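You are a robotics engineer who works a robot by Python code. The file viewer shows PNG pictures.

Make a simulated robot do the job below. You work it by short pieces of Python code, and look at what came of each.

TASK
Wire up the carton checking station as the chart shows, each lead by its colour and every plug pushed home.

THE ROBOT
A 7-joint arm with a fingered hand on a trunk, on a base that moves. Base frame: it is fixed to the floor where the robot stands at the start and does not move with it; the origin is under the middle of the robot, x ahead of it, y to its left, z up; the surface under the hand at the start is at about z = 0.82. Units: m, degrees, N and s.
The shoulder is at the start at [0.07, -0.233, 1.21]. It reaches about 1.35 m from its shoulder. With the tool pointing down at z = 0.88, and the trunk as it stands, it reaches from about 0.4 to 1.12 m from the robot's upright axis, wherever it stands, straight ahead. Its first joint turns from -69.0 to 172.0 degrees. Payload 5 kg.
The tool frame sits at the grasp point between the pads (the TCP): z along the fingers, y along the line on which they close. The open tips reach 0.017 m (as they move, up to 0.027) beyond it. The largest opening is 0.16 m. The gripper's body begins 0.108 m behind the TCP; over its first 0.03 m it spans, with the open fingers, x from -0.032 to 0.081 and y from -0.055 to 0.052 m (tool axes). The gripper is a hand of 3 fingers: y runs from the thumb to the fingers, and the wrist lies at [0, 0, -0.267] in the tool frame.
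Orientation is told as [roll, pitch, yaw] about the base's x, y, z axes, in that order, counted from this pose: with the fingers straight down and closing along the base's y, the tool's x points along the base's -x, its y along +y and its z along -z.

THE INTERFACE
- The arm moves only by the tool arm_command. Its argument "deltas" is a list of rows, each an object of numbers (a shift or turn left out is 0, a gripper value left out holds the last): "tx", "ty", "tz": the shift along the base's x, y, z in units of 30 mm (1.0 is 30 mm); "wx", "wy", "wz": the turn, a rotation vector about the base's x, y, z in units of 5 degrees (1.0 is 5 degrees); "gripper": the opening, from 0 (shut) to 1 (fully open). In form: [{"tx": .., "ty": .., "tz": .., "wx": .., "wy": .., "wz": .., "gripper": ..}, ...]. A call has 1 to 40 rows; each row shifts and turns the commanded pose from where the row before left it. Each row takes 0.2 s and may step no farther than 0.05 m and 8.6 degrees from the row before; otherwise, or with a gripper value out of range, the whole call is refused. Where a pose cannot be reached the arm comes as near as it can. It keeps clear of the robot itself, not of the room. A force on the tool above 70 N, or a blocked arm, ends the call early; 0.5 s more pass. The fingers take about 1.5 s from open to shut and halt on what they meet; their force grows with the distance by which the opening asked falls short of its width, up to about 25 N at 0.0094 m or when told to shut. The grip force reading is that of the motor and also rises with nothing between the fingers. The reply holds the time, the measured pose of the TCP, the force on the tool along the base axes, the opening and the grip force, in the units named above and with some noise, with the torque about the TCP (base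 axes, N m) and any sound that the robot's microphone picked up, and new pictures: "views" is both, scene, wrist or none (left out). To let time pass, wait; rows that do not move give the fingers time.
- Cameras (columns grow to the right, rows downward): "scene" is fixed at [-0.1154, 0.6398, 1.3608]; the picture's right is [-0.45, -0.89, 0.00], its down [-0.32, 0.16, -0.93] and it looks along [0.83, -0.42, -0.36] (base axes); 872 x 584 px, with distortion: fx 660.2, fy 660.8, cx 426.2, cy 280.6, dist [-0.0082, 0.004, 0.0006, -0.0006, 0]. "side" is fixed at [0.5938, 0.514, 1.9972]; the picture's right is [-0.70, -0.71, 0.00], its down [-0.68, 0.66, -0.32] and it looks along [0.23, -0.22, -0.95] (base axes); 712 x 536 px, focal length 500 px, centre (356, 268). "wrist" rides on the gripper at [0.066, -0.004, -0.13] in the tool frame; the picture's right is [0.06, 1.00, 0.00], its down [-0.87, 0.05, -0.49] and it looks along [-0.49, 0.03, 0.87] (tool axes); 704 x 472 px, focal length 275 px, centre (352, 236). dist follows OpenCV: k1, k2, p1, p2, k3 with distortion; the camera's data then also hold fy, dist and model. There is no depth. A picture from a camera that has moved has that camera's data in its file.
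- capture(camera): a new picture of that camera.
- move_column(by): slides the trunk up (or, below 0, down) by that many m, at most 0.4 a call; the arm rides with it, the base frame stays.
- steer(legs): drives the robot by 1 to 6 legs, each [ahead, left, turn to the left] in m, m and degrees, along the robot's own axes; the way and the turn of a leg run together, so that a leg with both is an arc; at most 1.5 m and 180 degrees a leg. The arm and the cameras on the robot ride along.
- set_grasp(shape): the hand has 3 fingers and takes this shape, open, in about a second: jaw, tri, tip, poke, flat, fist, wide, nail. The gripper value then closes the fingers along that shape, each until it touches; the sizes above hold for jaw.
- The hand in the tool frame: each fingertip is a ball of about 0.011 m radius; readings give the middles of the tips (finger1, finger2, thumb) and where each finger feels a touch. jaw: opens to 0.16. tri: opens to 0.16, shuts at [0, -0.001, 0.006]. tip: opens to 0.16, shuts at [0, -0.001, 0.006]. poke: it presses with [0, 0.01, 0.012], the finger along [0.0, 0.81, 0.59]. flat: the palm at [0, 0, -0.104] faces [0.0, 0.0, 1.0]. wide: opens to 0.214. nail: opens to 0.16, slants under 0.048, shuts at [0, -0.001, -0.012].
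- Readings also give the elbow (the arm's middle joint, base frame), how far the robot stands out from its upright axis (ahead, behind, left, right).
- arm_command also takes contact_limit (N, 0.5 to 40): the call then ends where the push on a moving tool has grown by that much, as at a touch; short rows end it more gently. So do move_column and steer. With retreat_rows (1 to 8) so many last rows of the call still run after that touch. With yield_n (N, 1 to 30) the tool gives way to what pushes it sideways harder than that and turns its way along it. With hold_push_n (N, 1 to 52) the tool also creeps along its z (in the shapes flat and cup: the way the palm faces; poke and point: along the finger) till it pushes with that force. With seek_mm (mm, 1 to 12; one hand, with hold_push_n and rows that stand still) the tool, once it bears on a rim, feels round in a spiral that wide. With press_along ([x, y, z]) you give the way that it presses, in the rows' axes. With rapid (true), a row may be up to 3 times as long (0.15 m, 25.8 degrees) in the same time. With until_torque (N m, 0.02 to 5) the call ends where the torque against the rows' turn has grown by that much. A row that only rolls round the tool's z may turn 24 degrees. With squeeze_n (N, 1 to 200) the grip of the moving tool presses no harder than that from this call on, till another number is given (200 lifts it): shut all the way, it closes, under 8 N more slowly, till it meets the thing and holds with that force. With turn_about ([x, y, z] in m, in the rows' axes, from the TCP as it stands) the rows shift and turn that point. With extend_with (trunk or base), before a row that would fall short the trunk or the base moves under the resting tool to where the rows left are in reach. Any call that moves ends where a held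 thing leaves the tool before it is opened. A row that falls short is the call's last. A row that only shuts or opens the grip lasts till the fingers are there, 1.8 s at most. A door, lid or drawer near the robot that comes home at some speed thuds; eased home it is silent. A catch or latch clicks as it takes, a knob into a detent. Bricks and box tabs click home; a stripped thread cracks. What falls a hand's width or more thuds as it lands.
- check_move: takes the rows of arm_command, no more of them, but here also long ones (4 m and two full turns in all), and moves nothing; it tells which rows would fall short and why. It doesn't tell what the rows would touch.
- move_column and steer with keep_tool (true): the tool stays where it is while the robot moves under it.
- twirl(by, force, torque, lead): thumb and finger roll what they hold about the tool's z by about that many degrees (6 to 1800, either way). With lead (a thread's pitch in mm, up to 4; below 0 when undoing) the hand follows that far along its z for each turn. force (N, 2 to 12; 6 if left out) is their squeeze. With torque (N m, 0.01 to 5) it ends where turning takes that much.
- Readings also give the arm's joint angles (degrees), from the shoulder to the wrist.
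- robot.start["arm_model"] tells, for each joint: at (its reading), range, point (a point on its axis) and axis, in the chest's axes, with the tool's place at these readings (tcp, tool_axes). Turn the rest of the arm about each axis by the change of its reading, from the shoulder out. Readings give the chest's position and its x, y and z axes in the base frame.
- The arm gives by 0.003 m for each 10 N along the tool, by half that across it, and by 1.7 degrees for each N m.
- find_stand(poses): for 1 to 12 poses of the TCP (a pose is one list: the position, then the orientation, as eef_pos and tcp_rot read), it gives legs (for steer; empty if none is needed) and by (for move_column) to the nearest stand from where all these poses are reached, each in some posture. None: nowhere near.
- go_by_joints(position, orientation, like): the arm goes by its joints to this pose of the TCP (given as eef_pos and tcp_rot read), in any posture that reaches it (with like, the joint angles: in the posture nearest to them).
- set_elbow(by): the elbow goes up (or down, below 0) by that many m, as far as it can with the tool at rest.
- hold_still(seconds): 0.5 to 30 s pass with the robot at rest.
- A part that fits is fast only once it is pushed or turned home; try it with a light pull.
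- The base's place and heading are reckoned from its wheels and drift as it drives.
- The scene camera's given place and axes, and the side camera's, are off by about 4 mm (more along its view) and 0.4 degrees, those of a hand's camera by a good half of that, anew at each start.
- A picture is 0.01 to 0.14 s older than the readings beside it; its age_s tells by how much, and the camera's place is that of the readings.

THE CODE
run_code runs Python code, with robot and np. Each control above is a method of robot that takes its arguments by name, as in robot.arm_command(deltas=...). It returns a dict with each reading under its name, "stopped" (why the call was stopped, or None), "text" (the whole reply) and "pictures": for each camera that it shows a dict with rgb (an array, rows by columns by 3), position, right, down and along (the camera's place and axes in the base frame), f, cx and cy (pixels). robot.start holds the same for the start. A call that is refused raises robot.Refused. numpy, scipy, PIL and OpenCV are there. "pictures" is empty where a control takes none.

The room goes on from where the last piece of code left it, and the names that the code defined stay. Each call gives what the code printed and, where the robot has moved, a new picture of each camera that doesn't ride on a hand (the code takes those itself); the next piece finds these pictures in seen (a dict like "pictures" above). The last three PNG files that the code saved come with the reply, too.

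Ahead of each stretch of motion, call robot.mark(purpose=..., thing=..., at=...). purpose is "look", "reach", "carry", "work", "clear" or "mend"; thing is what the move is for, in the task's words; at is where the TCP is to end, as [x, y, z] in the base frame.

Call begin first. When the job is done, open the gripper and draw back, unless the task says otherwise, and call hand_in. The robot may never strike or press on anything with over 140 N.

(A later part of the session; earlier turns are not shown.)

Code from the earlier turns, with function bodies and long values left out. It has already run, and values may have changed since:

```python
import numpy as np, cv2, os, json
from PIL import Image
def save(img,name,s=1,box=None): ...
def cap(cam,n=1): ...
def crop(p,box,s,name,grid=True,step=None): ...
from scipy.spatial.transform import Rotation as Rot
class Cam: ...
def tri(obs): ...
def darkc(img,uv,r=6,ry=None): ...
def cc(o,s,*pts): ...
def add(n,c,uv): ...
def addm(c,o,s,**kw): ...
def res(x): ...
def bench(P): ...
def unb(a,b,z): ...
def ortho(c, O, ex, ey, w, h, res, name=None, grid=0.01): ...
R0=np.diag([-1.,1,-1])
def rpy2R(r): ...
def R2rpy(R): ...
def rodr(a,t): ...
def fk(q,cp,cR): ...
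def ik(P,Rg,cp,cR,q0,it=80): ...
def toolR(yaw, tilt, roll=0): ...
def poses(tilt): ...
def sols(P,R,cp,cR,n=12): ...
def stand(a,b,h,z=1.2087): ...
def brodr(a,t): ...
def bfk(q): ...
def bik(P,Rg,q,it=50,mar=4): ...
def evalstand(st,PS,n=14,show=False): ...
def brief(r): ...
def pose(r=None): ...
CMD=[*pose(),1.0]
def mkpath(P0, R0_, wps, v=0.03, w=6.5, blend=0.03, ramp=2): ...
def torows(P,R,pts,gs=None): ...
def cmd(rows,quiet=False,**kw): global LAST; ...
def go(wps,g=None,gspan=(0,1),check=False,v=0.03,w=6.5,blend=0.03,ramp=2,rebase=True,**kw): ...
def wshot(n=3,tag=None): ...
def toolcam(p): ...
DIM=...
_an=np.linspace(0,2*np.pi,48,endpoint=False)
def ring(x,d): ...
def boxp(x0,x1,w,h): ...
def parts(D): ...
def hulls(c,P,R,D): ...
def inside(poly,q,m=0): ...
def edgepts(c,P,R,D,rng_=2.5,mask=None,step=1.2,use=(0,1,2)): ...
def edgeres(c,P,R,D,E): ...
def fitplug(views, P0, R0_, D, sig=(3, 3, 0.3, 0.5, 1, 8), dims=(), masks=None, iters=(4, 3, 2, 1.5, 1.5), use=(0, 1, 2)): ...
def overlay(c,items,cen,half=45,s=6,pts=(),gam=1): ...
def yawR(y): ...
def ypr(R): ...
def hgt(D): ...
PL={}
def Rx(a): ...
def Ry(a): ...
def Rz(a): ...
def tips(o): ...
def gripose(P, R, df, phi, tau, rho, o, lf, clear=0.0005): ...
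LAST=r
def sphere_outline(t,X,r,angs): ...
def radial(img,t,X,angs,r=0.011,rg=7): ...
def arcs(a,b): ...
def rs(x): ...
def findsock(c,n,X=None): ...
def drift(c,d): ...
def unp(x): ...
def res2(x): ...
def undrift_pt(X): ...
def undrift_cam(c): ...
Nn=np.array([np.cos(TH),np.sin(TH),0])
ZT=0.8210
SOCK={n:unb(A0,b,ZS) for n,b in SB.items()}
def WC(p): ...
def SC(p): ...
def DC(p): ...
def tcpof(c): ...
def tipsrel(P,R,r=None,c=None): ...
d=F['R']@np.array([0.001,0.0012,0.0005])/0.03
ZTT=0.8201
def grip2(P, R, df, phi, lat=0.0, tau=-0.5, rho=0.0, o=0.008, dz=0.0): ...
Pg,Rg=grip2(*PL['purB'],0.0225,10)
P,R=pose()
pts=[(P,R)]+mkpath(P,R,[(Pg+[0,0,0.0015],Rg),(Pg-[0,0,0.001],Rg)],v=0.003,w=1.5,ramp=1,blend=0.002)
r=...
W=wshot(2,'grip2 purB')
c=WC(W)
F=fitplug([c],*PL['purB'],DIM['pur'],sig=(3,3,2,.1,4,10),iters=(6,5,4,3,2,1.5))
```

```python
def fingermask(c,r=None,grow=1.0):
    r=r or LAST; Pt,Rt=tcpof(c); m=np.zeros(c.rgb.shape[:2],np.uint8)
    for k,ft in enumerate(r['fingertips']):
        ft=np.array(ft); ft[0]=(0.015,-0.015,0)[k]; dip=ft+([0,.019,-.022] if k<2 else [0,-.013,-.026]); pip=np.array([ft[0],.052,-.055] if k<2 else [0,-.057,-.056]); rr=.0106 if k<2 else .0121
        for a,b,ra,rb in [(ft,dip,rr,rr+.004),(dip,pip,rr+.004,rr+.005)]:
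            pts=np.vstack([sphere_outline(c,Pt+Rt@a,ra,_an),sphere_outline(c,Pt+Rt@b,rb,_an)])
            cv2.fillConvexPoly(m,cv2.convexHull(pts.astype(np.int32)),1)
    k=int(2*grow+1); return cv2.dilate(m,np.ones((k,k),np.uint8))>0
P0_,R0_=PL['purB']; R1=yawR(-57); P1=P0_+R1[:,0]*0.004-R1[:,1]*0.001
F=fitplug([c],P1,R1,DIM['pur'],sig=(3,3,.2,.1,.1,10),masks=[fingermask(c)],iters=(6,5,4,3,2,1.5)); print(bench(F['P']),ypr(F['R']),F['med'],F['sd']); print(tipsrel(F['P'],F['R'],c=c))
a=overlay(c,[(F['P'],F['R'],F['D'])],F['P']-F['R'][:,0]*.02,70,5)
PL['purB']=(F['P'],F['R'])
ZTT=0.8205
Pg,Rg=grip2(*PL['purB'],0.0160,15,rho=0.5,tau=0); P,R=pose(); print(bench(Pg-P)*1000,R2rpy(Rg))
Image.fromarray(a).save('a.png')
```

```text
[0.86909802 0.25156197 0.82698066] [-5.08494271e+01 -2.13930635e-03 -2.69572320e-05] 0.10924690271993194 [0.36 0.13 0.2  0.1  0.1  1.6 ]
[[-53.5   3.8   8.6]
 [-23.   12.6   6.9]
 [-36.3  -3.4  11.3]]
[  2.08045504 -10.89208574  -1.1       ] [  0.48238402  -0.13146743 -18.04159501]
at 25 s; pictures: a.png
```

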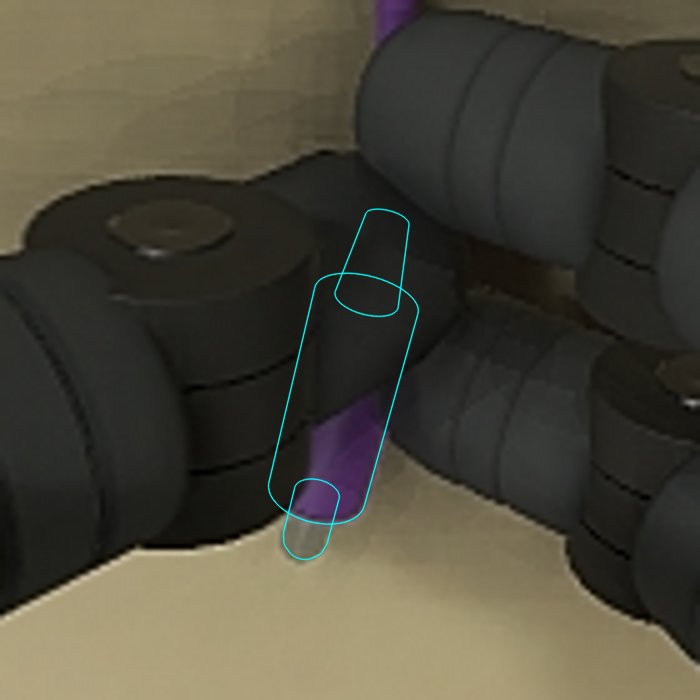

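```python
P,R=pose(); CMD[0],CMD[1]=P,R
g=0.013/0.16
rows=[dict(tz=0.004/0.03,gripper=g),dict(tz=0.001/0.03,gripper=g)]   # the command lies about 3.5 mm under the measured pose
P1=P+[0,0,0.0015]
rows+=torows(P1,R,mkpath(P1,R,[(Pg+[0,0,0.002],Rg),(Pg-[0,0,0.0003],Rg)],v=0.004,w=2,ramp=1,blend=0.002))+[{},{}]
r=cmd(rows); print(r['text'])
W=wshot(2,'regrip purB'); c=WC(W)
F=fitplug([c],*PL['purB'],DIM['pur'],sig=(3,3,.2,.1,.1,10),masks=[fingermask(c)],iters=(5,4,3,2,1.5)); print(bench(F['P']),ypr(F['R']),F['med'],F['sd']); print(tipsrel(F['P'],F['R'],c=c))
Image.fromarray(np.hstack([overlay(c,[],F['P']-F['R'][:,0]*.02,70,5,gam=.7),overlay(c,[(F['P'],F['R'],F['D'])],F['P']-F['R'][:,0]*.02,70,5)])).save('a.png')
```

```text
t 27.5 pos [0.7274, 0.5175, 0.8394] rot [0.6, -0.3, -17.9] F [0.2, -0.9, 3.3] open 0.0125 grip 0.1 stop None
   err mm [ 0.2 -0.6 -2.4] deg [ 0.1 -0.2  0.1] q [108.8, 5.5, -122.6, 83.1, -61.0, 21.4, 107.8] elb [ 0.59 -0.04  1.37]
t: 27.5
eef_pos: [0.7274, 0.5175, 0.8394]
tcp_rot: [0.6, -0.3, -17.9]
wrist_force: [0.2, -0.9, 3.3]
mean force: [0.19, -0.45, 2.29]
ft_torque: [-0.04, 0.0, 0.04]
opening: 0.0125
finger_force: 0.1
shape: jaw
fingertips: [[0.0147, 0.0172, 0.0073], [-0.0147, 0.0171, 0.0071], [0.001, -0.0194, 0.0048]]
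touch: [-, -, [0.0026, -0.021, 0.0189]]
joint angles: [108.8, 5.5, -122.6, 83.1, -61.0, 21.4, 107.8]
elbow: [0.5704, 0.1445, 1.3699]
joints allow a turn about the tool's z of: [70.0, -290.0]
trunk travel left (down, up): [-0.599, 0.341]
robot x, y, heading: [-0.078, 0.2672, 11.7]
stands out: [0.897, 0.28, 0.28, 0.349]
chest position: [-0.0706, 0.2654, 1.2081]
chest axes: [[0.9781, 0.2079, -0.0052], [-0.2079, 0.9781, 0.0017], [0.0054, -0.0006, 1.0]]
[0.87060553 0.25053404 0.82709045] [-5.10876252e+01  4.14858527e-04 -6.61562164e-04] 0.3447271369561836 [0.18 0.11 0.2  0.1  0.1  0.31]
[[-46.    9.3   5.1]
 [-17.6  17.    5.5]
 [-23.1 -22.4   7.3]]
at 28 s; pictures: scene, side, a.png
```

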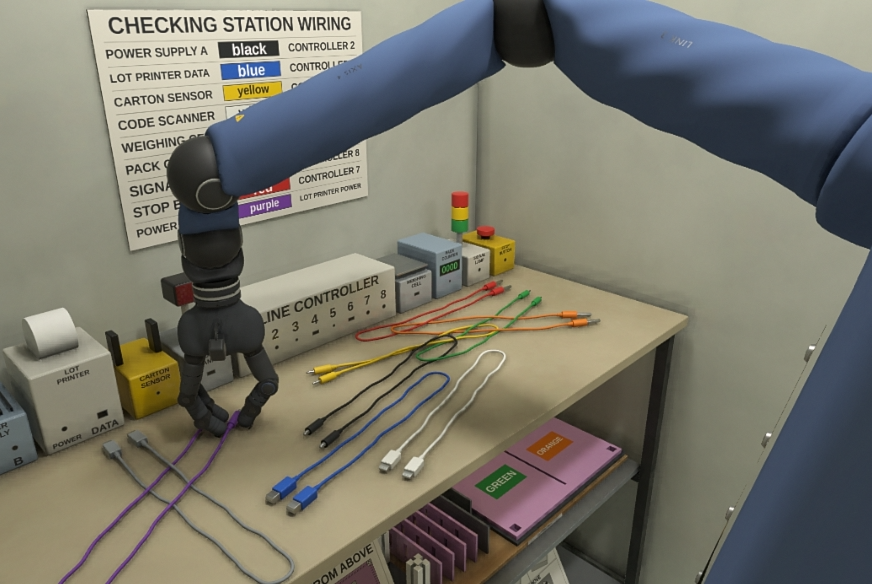

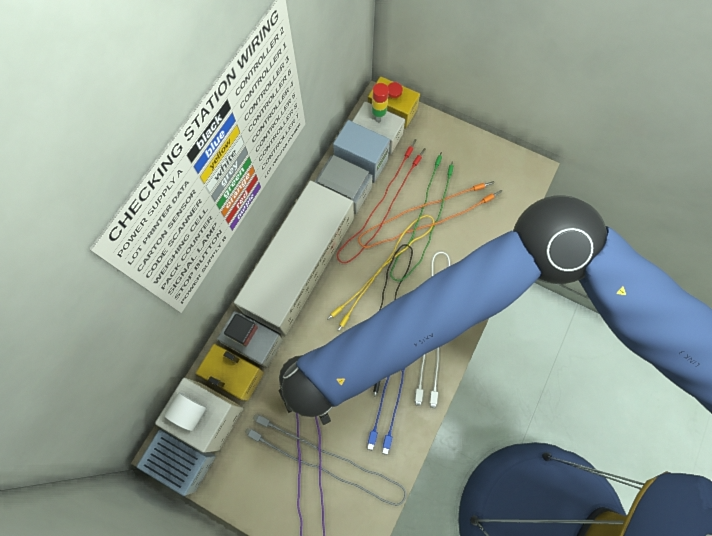

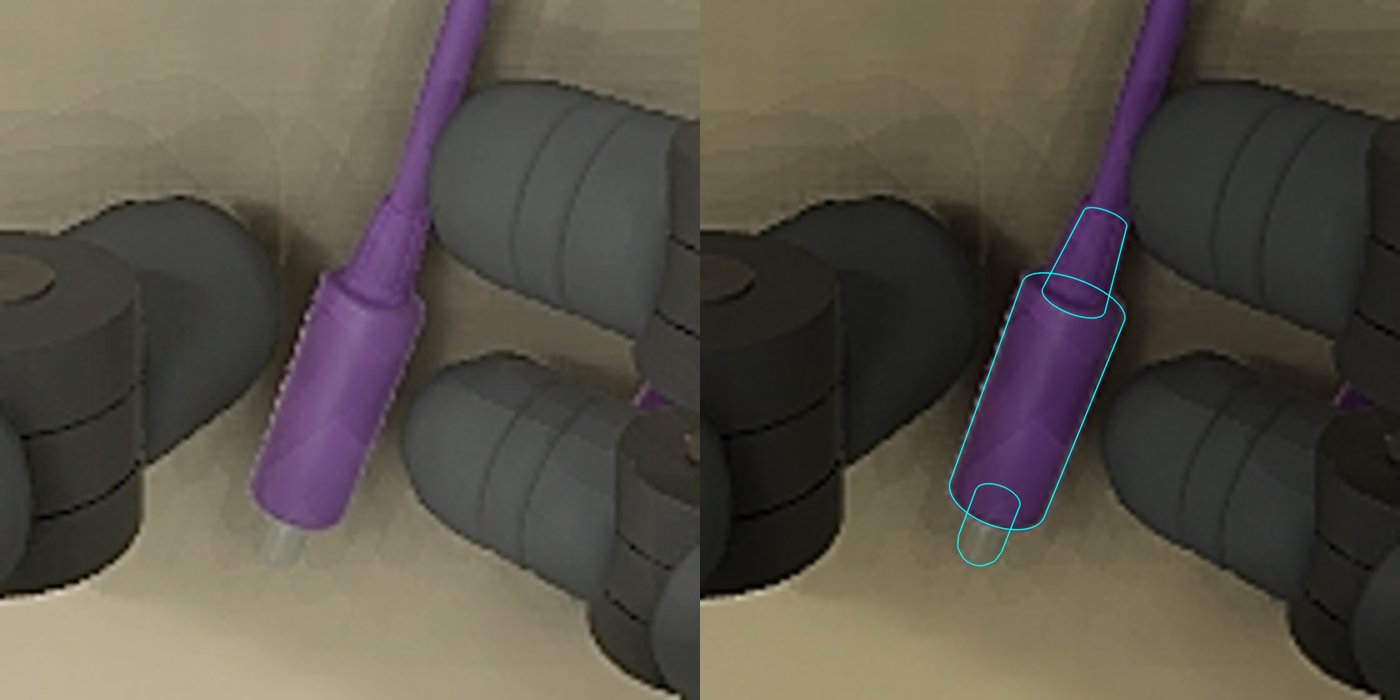

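```python
PL['purB']=(F['P'],F['R'])
d=F['R']@np.array([0,0.0012,-0.001])/0.03
r=cmd([dict(tx=d[0],ty=d[1],tz=d[2]/2,gripper=0.05),dict(tz=d[2]/2,gripper=0.0),dict(gripper=0),dict(gripper=0),dict(gripper=0)],squeeze_n=7); print(r['text'])
def look(n,sig=(3,3,2,.1,4,10),P=None,R=None,iters=(5,4,3,2,1.5),name='a.png',pts=(),half=70,tag=''):
    global W,c,F
    W=wshot(2,tag+n); c=WC(W); P=PL[n][0] if P is None else P; R=PL[n][1] if R is None else R
    F=fitplug([c],P,R,DIM[n[:3]],sig=sig,masks=[fingermask(c)],iters=iters)
    print(n,bench(F['P']).round(4),'ypr',ypr(F['R']).round(1),'med',round(F['med'],2),F['n'],'sd',F['sd']); print(tipsrel(F['P'],F['R'],c=c).tolist())
    if name:
        s=350//half
        Image.fromarray(np.hstack([overlay(c,[],F['P']-F['R'][:,0]*.012,half,s,gam=.7),overlay(c,[(F['P'],F['R'],F['D'])],F['P']-F['R'][:,0]*.012,half,s,pts=pts)])).save(name)
    return F
F=look('purB')
```

```text
t 28.8 pos [0.7267, 0.5181, 0.8393] rot [0.6, -0.2, -18.0] F [0.1, 0.6, 1.0] open 0.0097 grip 4.7 stop None
   err mm [-1.2 -0.5 -1.5] deg [ 0.1 -0.1  0. ] q [108.7, 5.4, -122.6, 83.0, -60.9, 21.3, 107.9] elb [ 0.59 -0.04  1.37]
t: 28.8
eef_pos: [0.7267, 0.5181, 0.8393]
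tcp_rot: [0.6, -0.2, -18.0]
wrist_force: [0.1, 0.6, 1.0]
mean force: [0.64, -0.09, 1.35]
ft_torque: [-0.04, -0.01, 0.02]
opening: 0.0097
finger_force: 4.7
shape: jaw
fingertips: [[0.0153, 0.0133, 0.0052], [-0.0158, 0.0127, 0.0043], [0.0002, -0.0131, 0.0033]]
touch: [-, [-0.0134, 0.0043, 0.0086], [-0.001, -0.0031, 0.0087]]
joint angles: [108.7, 5.4, -122.6, 83.0, -60.9, 21.3, 107.9]
elbow: [0.5711, 0.1413, 1.3692]
joints allow a turn about the tool's z of: [70.0, -290.0]
trunk travel left (down, up): [-0.599, 0.341]
robot x, y, heading: [-0.078, 0.2672, 11.7]
stands out: [0.896, 0.28, 0.28, 0.349]
chest position: [-0.0705, 0.2655, 1.2081]
chest axes: [[0.9781, 0.208, -0.0053], [-0.208, 0.9781, 0.0017], [0.0055, -0.0005, 1.0]]
purB [0.8735 0.2518 0.8276] ypr [-44.   -0.7  -0. ] med 0.29 [65] sd [0.83 0.26 1.13 0.1  1.99 0.49]
[[-44.7, 9.5, 6.3], [-13.9, 13.4, 7.0], [-25.9, -14.5, 7.8]]
at 29 s; pictures: scene, side, a.png
```

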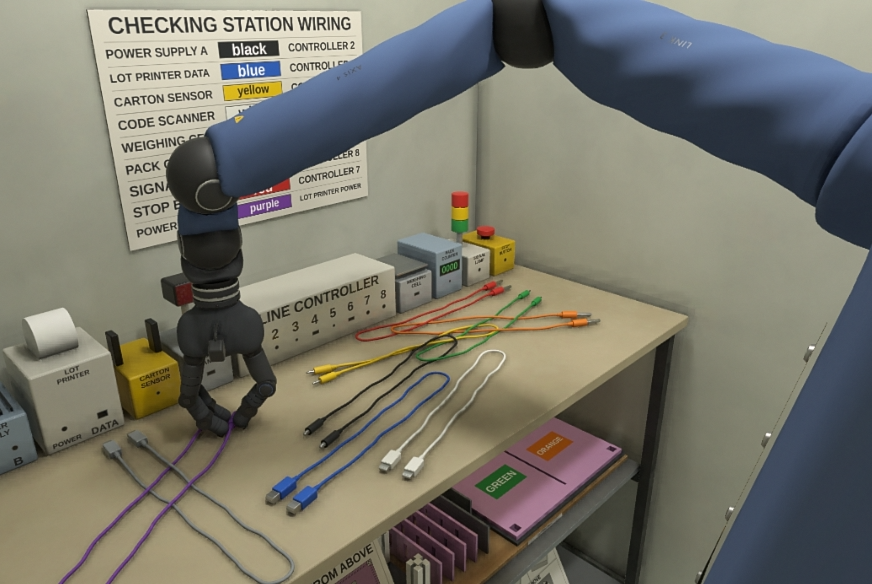

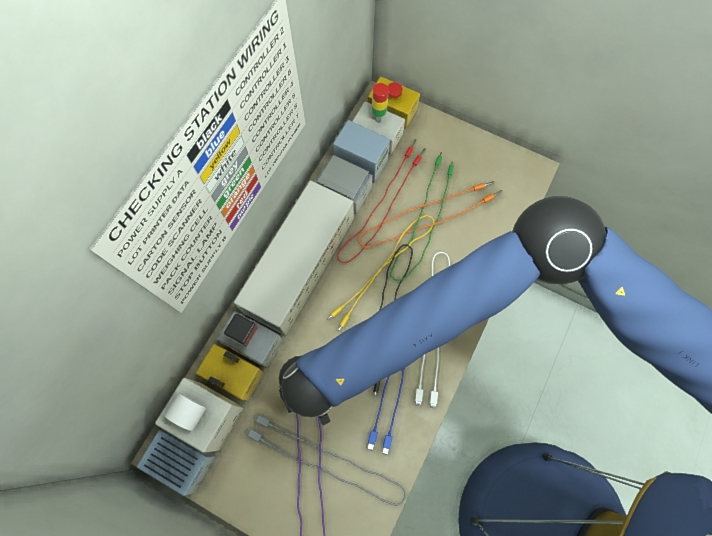

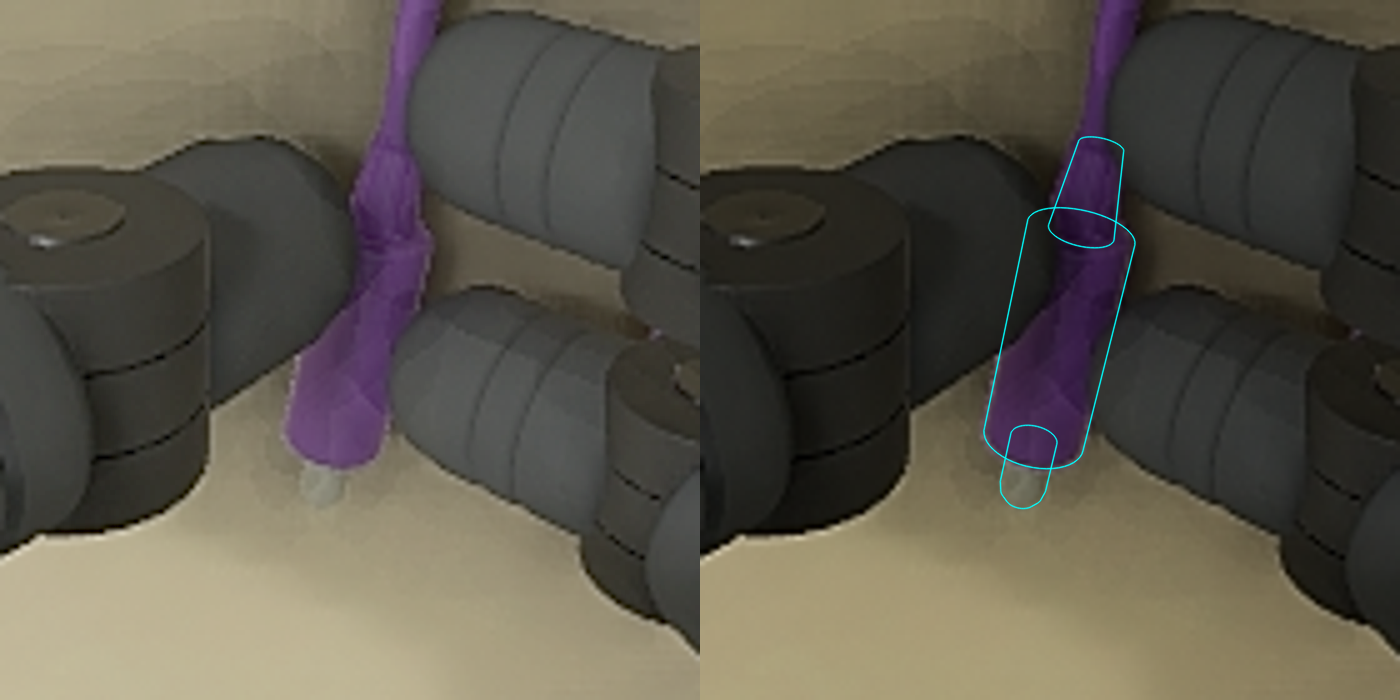

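```python
PL['purB']=(F['P'],F['R'])
def inhand(F,c): Pt,Rt=tcpof(c); return Rt.T@(F['P']-Pt),Rt.T@F['R']
IH=inhand(F,c); print(IH[0]*1000)
robot.mark(purpose='carry',thing='purple lead plug',at=list(SOCK['prP']-0.03*Nn+[0,0,0.012]))
r=cmd([dict(tz=z/30) for z in (2,4,6,8,6,3)]); print(r['text'])
def held(n,sig=(1.5,1,1,.1,8,5),**kw):
    global IH
    p=robot.capture(camera='wrist')['pictures']['wrist']; Pt,Rt=tcpof(WC(p))
    F=look(n,sig=sig,P=Pt+Rt@IH[0],R=Rt@IH[1],**kw); IH=inhand(F,c); print('in hand',(IH[0]*1000).round(1),Rot.from_matrix(R0@IH[1]).as_euler('ZYX',degrees=True).round(1)); return F
F=held('purB')
S=cap('scene',3); cs=SC(S); Image.fromarray(overlay(cs,[(F['P'],F['R'],F['D'])],F['P'],45,8,gam=.7)).save('b.png')
```

```text
[-27.61944736  -2.63283715  11.04432073]
t 30.0 pos [0.7283, 0.5182, 0.8463] rot [0.6, -0.2, -18.0] F [0.3, -0.6, 1.3] open 0.0 grip 3.6 stop stopped in row 4: the held thing left the tool; the commanded pose is now the measured one
   err mm [  0.4  -0.9 -23.5] deg [ 0.1 -0.1  0. ] q [109.1, 5.7, -122.1, 83.1, -61.6, 21.6, 107.6] elb [ 0.59 -0.04  1.38]
t: 30.0
eef_pos: [0.7283, 0.5182, 0.8463]
tcp_rot: [0.6, -0.2, -18.0]
wrist_force: [0.3, -0.6, 1.3]
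ft_torque: [0.04, 0.0, -0.01]
opening: 0.0
finger_force: 3.6
shape: jaw
fingertips: [[0.0151, 0.0088, 0.006], [-0.0149, 0.0082, 0.0059], [-0.0003, -0.01, 0.0055]]
joint angles: [109.1, 5.7, -122.1, 83.1, -61.6, 21.6, 107.6]
elbow: [0.5703, 0.1397, 1.3753]
joints allow a turn about the tool's z of: [70.0, -290.0]
trunk travel left (down, up): [-0.599, 0.341]
robot x, y, heading: [-0.078, 0.2672, 11.7]
stands out: [0.895, 0.28, 0.28, 0.351]
chest position: [-0.0701, 0.2655, 1.2081]
chest axes: [[0.9781, 0.208, -0.0057], [-0.208, 0.9781, 0.0017], [0.0059, -0.0005, 1.0]]
stopped in row 4: the held thing left the tool; the commanded pose is now the measured one
purB [0.8684 0.2492 0.8356] ypr [-47.9  -6.4  -0.1] med 0.22 [21] sd [0.76 0.18 0.88 0.1  5.03 0.83]
[[-43.5, 5.1, 10.0], [-14.2, 10.9, 6.9], [-24.5, -10.0, 8.2]]
in hand [-27.1  -5.6  11.1] [-12.1  -6.3  -0.8]
at 31 s; pictures: scene, side, a.png, b.png
```

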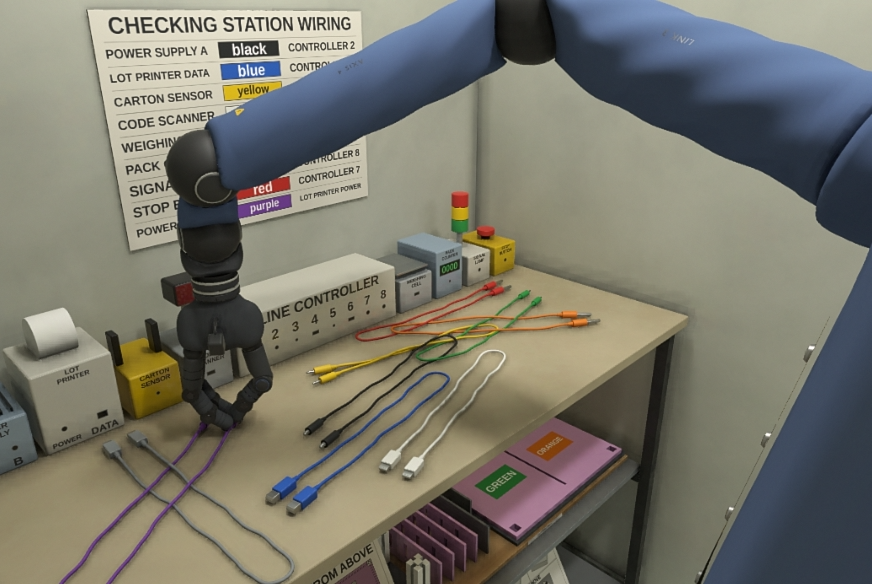

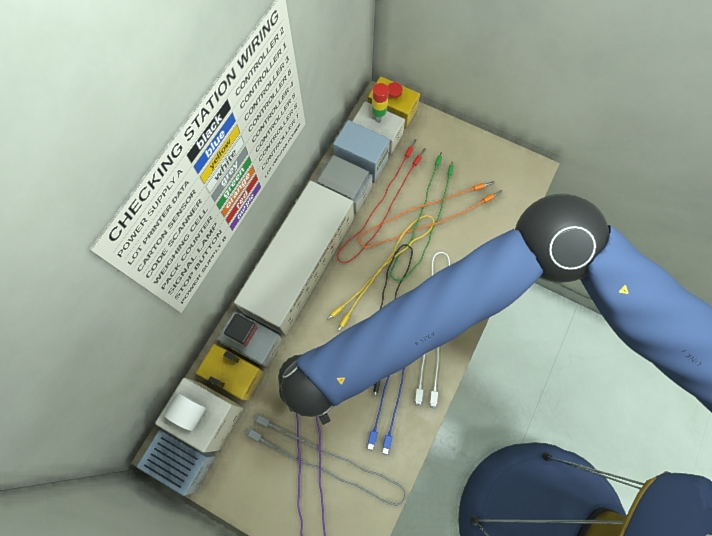

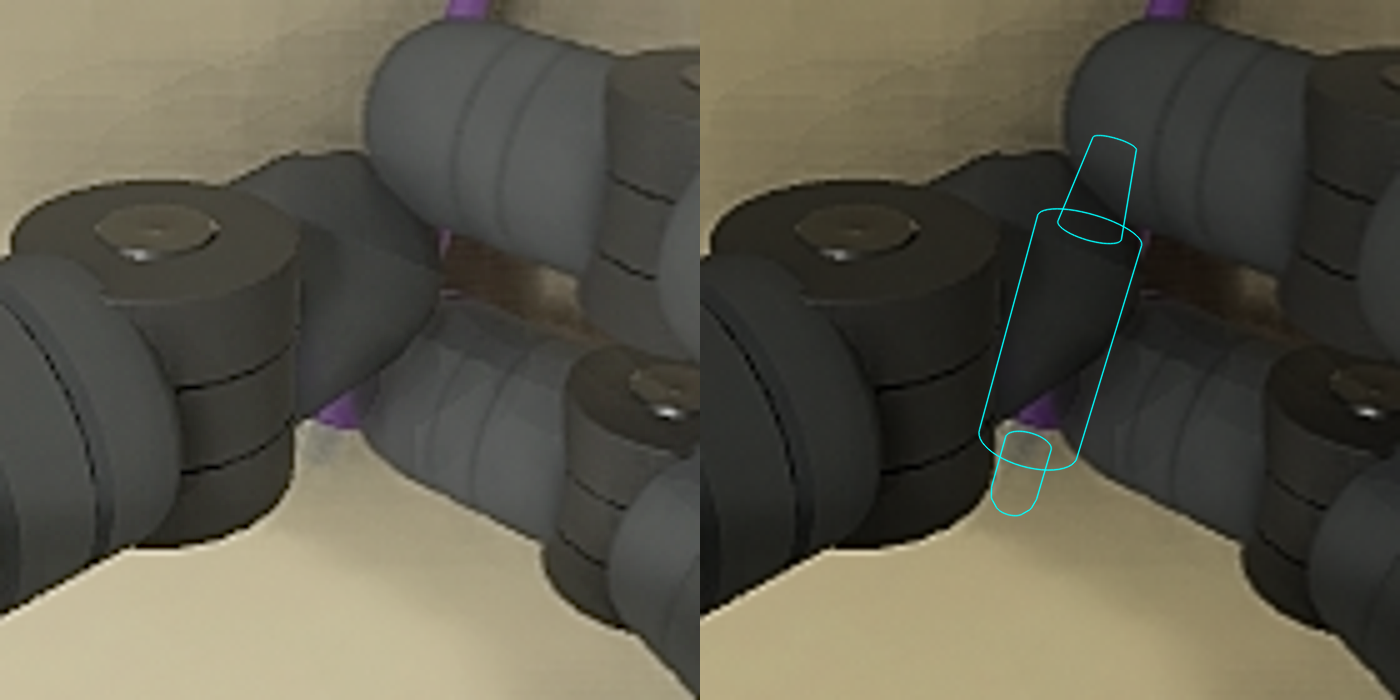

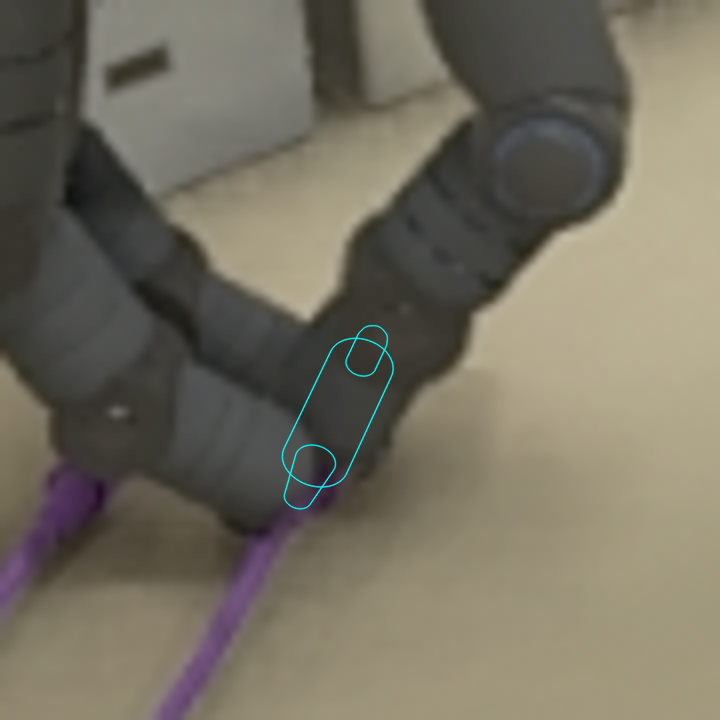

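```python
ZTT=0.8209
P0_,R0_=PL['purB']; P0_=P0_.copy(); P0_[2]=ZT+.0059; R0_=yawR(-45.5); PL['purB']=(P0_,R0_)
Pg,Rg=grip2(P0_,R0_,0.0065,7,rho=0.5,tau=0)
robot.mark(purpose='mend',thing='purple lead plug',at=list(Pg))
P,R=pose(); CMD[0],CMD[1]=P,R; g=0.014/0.16
pts=[(P,R)]+mkpath(P,R,[(Pg+[0,0,0.006],Rg)],v=0.004,w=2,ramp=1)
r=cmd(torows(P,R,pts,[g]*len(pts)))
F=look('purB',sig=(3,3,.2,.1,.1,10),iters=(6,5,4,3,2,1.5))
```

```text
t 32.7 pos [0.7362, 0.5136, 0.8455] rot [0.7, 0.2, -20.4] F [0.6, 0.0, -0.7] open 0.0146 grip 0.1 stop None
   err mm [-1.  -1.1  0.5] deg [0.3 0.2 0.3] q [108.6, 6.0, -121.9, 82.1, -62.0, 21.8, 108.9] elb [ 0.59 -0.04  1.37]
purB [0.8719 0.2494 0.827 ] ypr [-51.   0.  -0.] med 0.29 [120] sd [0.17 0.09 0.2  0.1  0.1  0.26]
[[-37.6, 12.8, 13.7], [-9.1, 18.7, 13.8], [-14.9, -19.9, 14.1]]
at 33 s; pictures: scene, side, a.png
```

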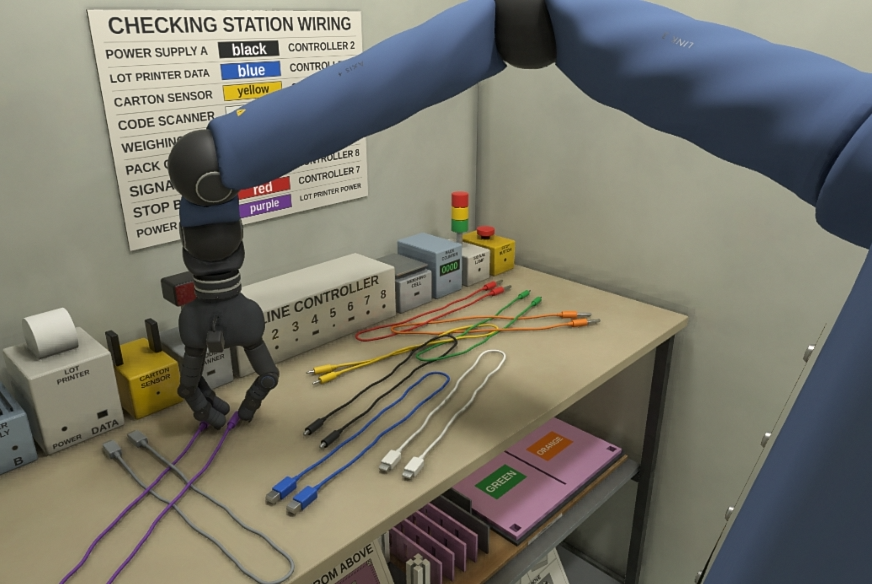

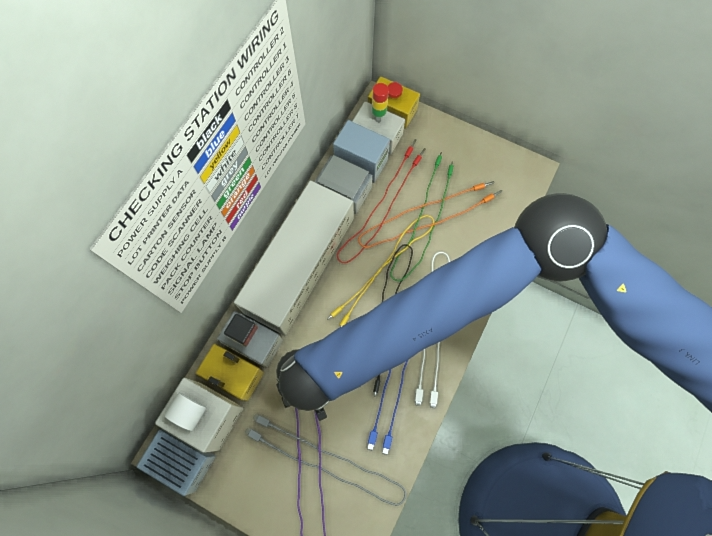

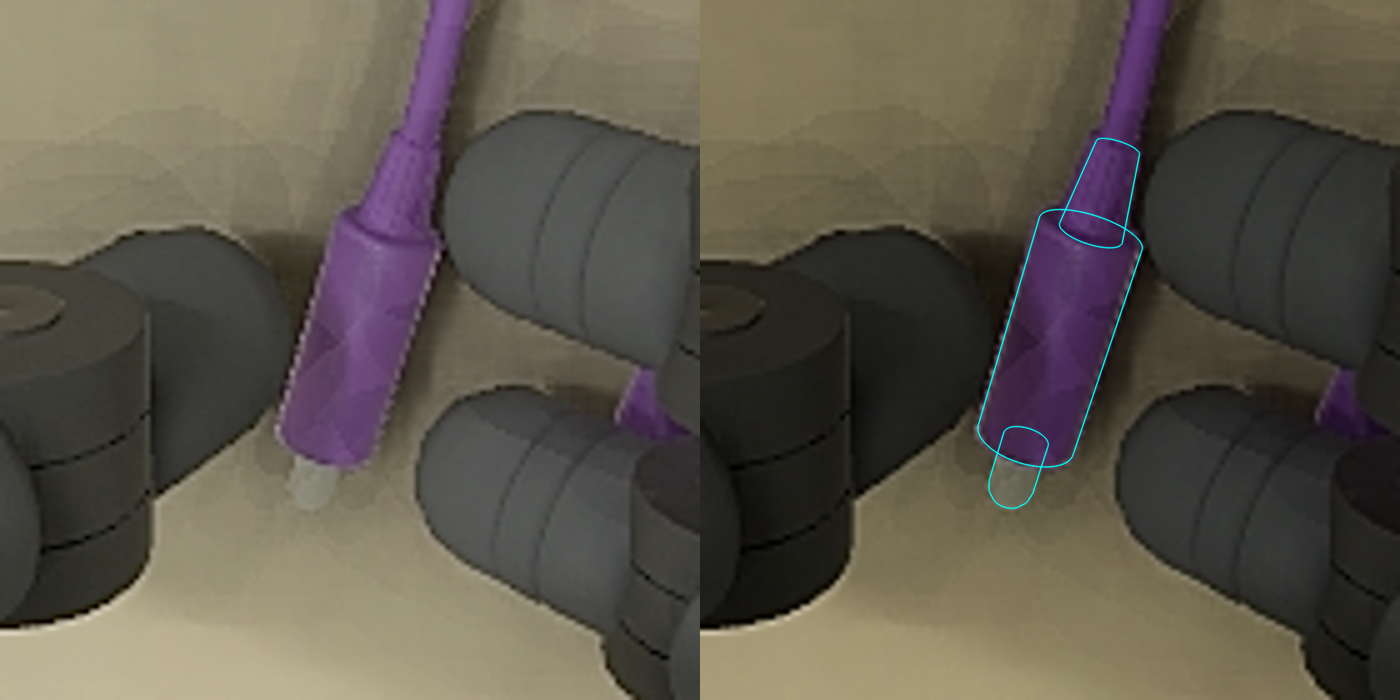

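```python
PL['purB']=(F['P'],F['R'])
Pg,Rg=grip2(*PL['purB'],0.006,7,rho=0.3,tau=0,lat=0.0003)
P,R=tcpof(c); CMD[0],CMD[1]=P,R; print(bench(Pg-P)*1000)
pts=mkpath(P,R,[(Pg+[0,0,0.002],Rg),(Pg-[0,0,0.0012],Rg)],v=0.003,w=2,ramp=1,blend=0.002)
rows=torows(P,R,pts)+[{},dict(gripper=0.05,tz=-0.3/30),dict(gripper=0,tz=-0.3/30),{},{},{}]
r=cmd(rows,squeeze_n=10); print(r['text'])
F=look('purB')
```

```text
[ 0.56429523  0.33959271 -7.43983553]
t 35.4 pos [0.7363, 0.5144, 0.837] rot [0.4, 0.1, -26.1] F [0.4, 0.6, 7.0] open 0.0091 grip 4.5 stop None
   err mm [-1.   0.9 -0.2] deg [0.2 0.1 0.1] q [107.4, 5.8, -121.1, 81.2, -63.2, 20.9, 113.8] elb [ 0.59 -0.04  1.36]
t: 35.4
eef_pos: [0.7363, 0.5144, 0.837]
tcp_rot: [0.4, 0.1, -26.1]
wrist_force: [0.4, 0.6, 7.0]
mean force: [-0.3, -0.09, 5.49]
ft_torque: [0.0, -0.04, 0.03]
opening: 0.0091
finger_force: 4.5
shape: jaw
fingertips: [[0.0145, 0.0128, 0.0045], [-0.0152, 0.0128, 0.006], [0.0007, -0.0132, 0.0023]]
touch: [[0.015, 0.0067, 0.0123], [-0.0142, 0.0075, 0.0157], [0.0002, -0.0095, 0.013]]
joint angles: [107.4, 5.8, -121.1, 81.2, -63.2, 20.9, 113.8]
elbow: [0.5748, 0.1391, 1.3577]
joints allow a turn about the tool's z of: [60.0, -300.0]
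trunk travel left (down, up): [-0.599, 0.341]
robot x, y, heading: [-0.078, 0.2672, 11.7]
stands out: [0.91, 0.28, 0.28, 0.353]
chest position: [-0.071, 0.2653, 1.2082]
chest axes: [[0.9781, 0.208, -0.0049], [-0.208, 0.9781, 0.0017], [0.0051, -0.0006, 1.0]]
purB [0.8717 0.2508 0.8277] ypr [-49.5   0.2  -0. ] med 0.16 [53] sd [0.57 0.15 0.85 0.1  2.53 0.36]
[[-33.9, 10.3, 6.0], [-4.4, 13.3, 4.7], [-17.6, -14.2, 8.2]]
at 35 s; pictures: scene, side, a.png
```

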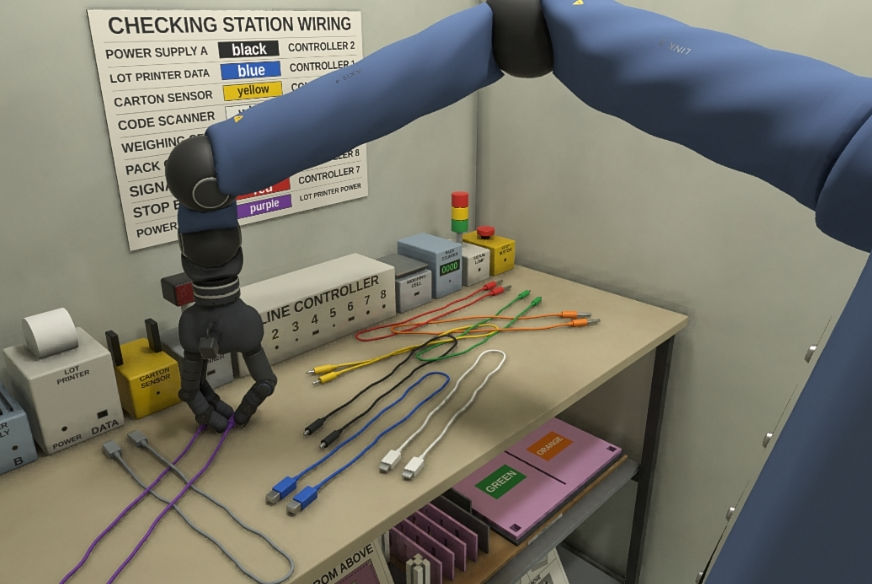

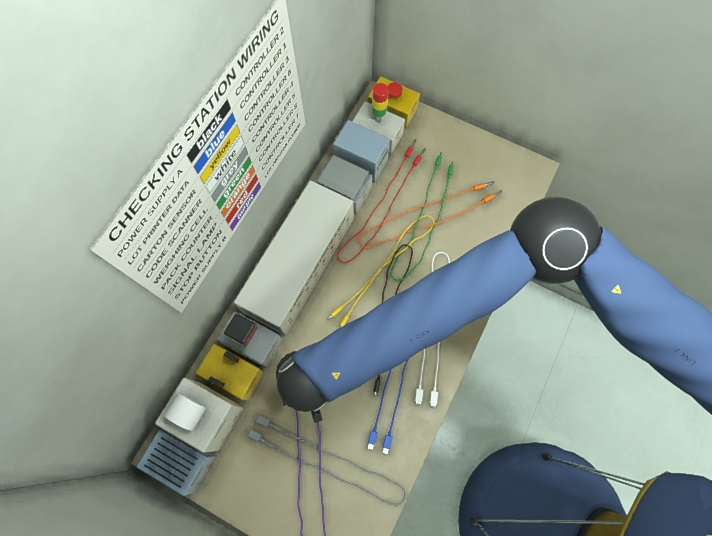

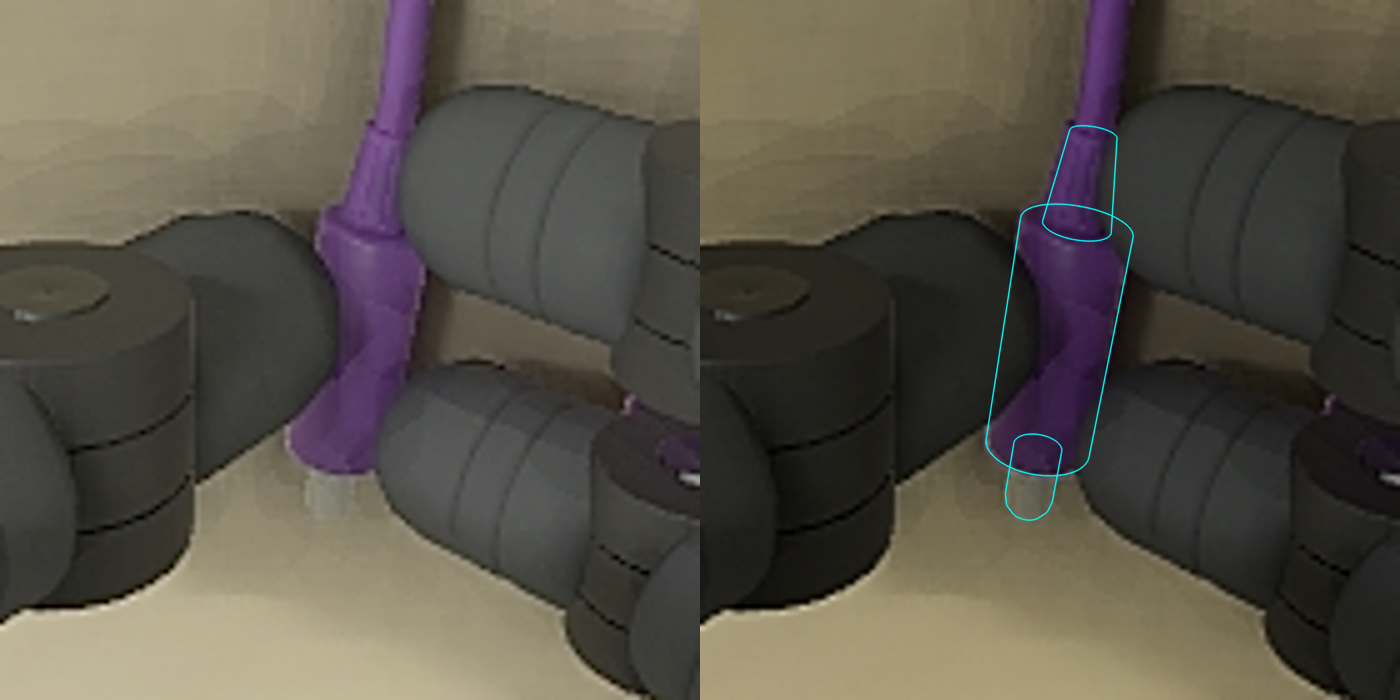

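```python
PL['purB']=(F['P'],F['R']); IH=inhand(F,c); print(IH[0]*1000)
robot.mark(purpose='carry',thing='purple lead plug',at=list(SOCK['prP']-0.03*Nn+[0,0,0.012]))
r=cmd([dict(tz=z/30) for z in (2,3,4,6,8,6,3)]); print(r['text'])
F=held('purB')
```

```text
[-18.19905981  -0.89129744  10.67436324]
t 36.8 pos [0.7389, 0.5145, 0.8458] rot [0.4, 0.2, -26.0] F [0.0, -0.9, 0.1] open 0.0002 grip 7.6 stop stopped in row 5: the held thing left the tool; the commanded pose is now the measured one
   err mm [  1.6   0.2 -23.4] deg [0.2 0.2 0.2] q [108.5, 5.7, -121.5, 81.3, -63.0, 22.1, 113.9] elb [ 0.59 -0.04  1.37]
t: 36.8
eef_pos: [0.7389, 0.5145, 0.8458]
tcp_rot: [0.4, 0.2, -26.0]
wrist_force: [0.0, -0.9, 0.1]
ft_torque: [0.0, -0.02, -0.01]
opening: 0.0002
finger_force: 7.6
shape: jaw
fingertips: [[0.0152, 0.008, 0.0056], [-0.0155, 0.0083, 0.005], [0.0, -0.0083, 0.0051]]
joint angles: [108.5, 5.7, -121.5, 81.3, -63.0, 22.1, 113.9]
elbow: [0.5734, 0.1408, 1.3692]
joints allow a turn about the tool's z of: [60.0, -300.0]
trunk travel left (down, up): [-0.598, 0.342]
robot x, y, heading: [-0.078, 0.2672, 11.7]
stands out: [0.909, 0.28, 0.28, 0.353]
chest position: [-0.0701, 0.2639, 1.2056]
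chest axes: [[0.9781, 0.208, -0.0056], [-0.208, 0.9781, 0.0017], [0.0059, -0.0005, 1.0]]
stopped in row 5: the held thing left the tool; the commanded pose is now the measured one
purB [0.8724 0.2498 0.835 ] ypr [-43.6  -0.3   0.1] med 0.21 [7] sd [1.5  0.93 1.   0.1  7.99 1.78]
[[-33.3, 9.5, 5.2], [-2.6, 9.7, 5.7], [-18.1, -6.8, 5.6]]
in hand [-18.1  -1.4  10.7] [ 0.2 -0.2 -0.3]
at 37 s; pictures: scene, side, a.png
```

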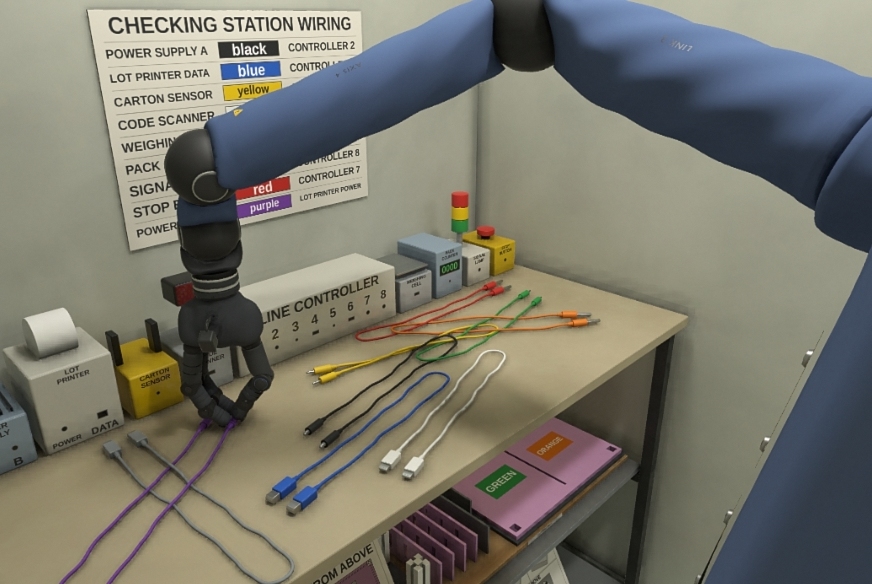

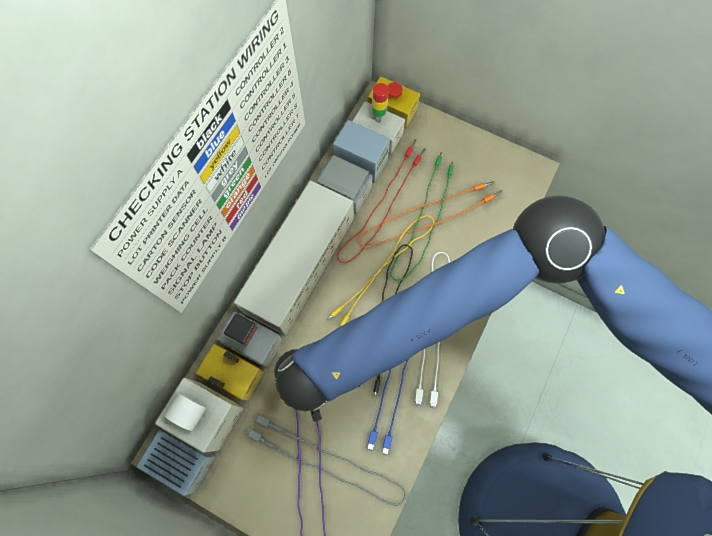

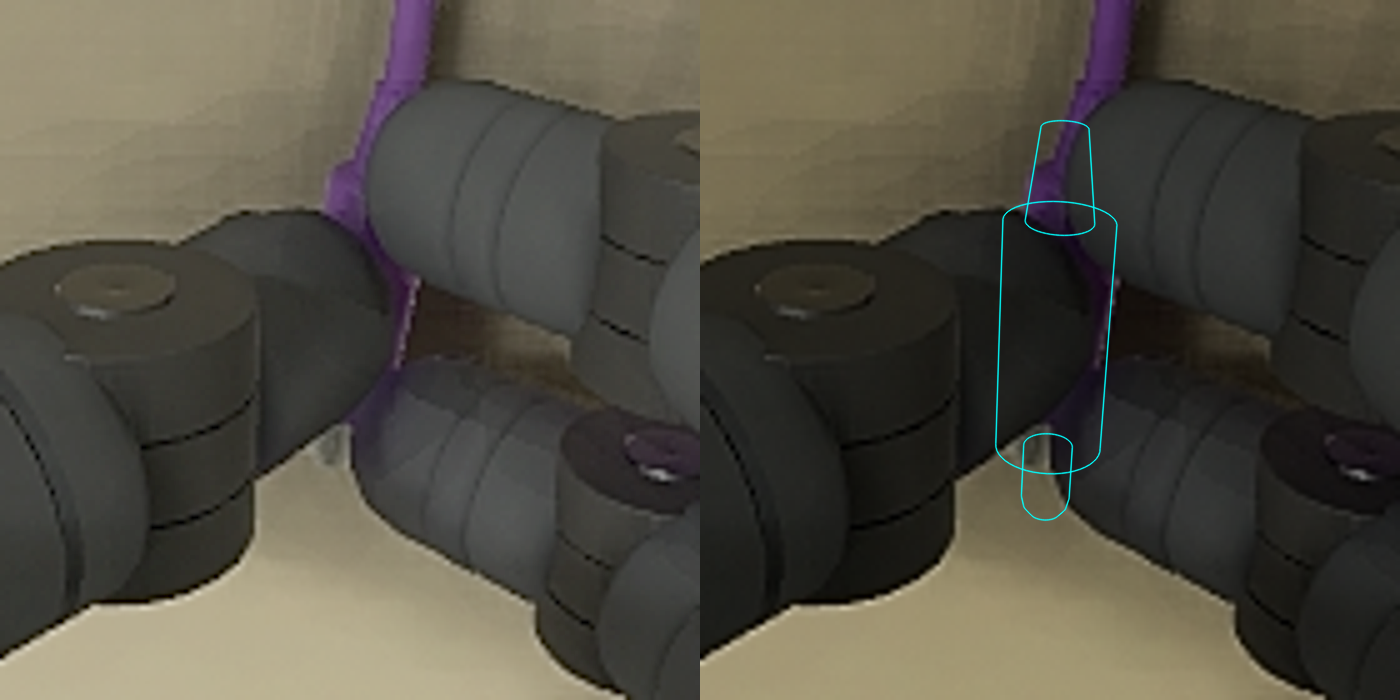

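```python
P0_=PL['purB'][0].copy(); P0_[2]=ZT+.0059; R0_=yawR(-50); PL['purB']=(P0_,R0_)
def handat(P,R,d,lat,z,phi=0,rho=0,tau=0):
    # TCP d behind the body's front, lat to its left, at height z
    X=P+R@np.array([-d,lat,0]); X[2]=z; return X,R@Rx(rho)@Ry(-tau)@Rz(phi)@R0
Pu,Ru=handat(P0_,R0_,0.015,-0.019,0.866)
robot.mark(purpose='mend',thing='purple lead plug',at=list(Pu))
r=go([(pose()[0]+[0,0,0.01],pose()[1]),(Pu,Ru)],v=0.012,ramp=1,blend=0.008)
r=robot.set_grasp(shape='nail'); LAST=r; CMD[2]=1.0; brief(r)
r=cmd([dict(gripper=0.056/0.16),{},{}],squeeze_n=200); print(r['fingertips'])
F=look('purB',sig=(3,3,.2,.1,.1,10),iters=(6,5,4,3,2,1.5),half=116); FB=F
FA=fitplug([c],*PL['purA'],DIM['pur'],sig=(3,3,.2,.1,.1,10),masks=[fingermask(c)]); print(bench(FA['P']),ypr(FA['R']),FA['n'],F['R'].T@(FA['P']-F['P']))
```

```text
t 38.1 pos [0.7287, 0.4984, 0.8665] rot [0.0, -0.5, -32.4] F [-0.7, 0.6, 0.5] open 0.0002 grip 10.4 stop None
   err mm [-1.2  1.6  0.5] deg [-0.3 -0.4 -0.2] q [109.6, 7.9, -119.5, 84.2, -65.4, 21.1, 120.4] elb [ 0.58 -0.06  1.38]
t 39.1 pos [0.7288, 0.4982, 0.8664] rot [0.0, -0.4, -32.4] F [-0.3, 0.1, 0.4] open 0.16 grip 0.2 stop None
t 41.7 pos [0.7288, 0.4982, 0.8664] rot [0.0, -0.4, -32.4] F [-0.8, -0.3, 0.0] open 0.0559 grip 0.1 stop None
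   err mm [-1.2  1.4  0.4] deg [-0.2 -0.3 -0.2] q [109.6, 7.9, -119.5, 84.2, -65.4, 21.1, 120.4] elb [ 0.58 -0.06  1.38]
[[0.0154, 0.0387, -0.0064], [-0.0152, 0.0378, -0.006], [0.0, -0.0399, -0.0065]]
purB [0.8701 0.2482 0.8269] ypr [-51.2   0.   -0. ] med 0.17 [121] sd [0.15 0.1  0.2  0.1  0.1  0.31]
[[-31.6, 20.8, 46.1], [-1.0, 20.4, 46.0], [-14.7, -57.5, 46.3]]
[0.89735016 0.27777294 0.82688891] [-4.89098478e+01 -2.37634441e-03  7.98806842e-06] [35] [-6.00406534e-03  3.97450977e-02 -1.54205673e-05]
at 42 s; pictures: scene, side, a.png
```

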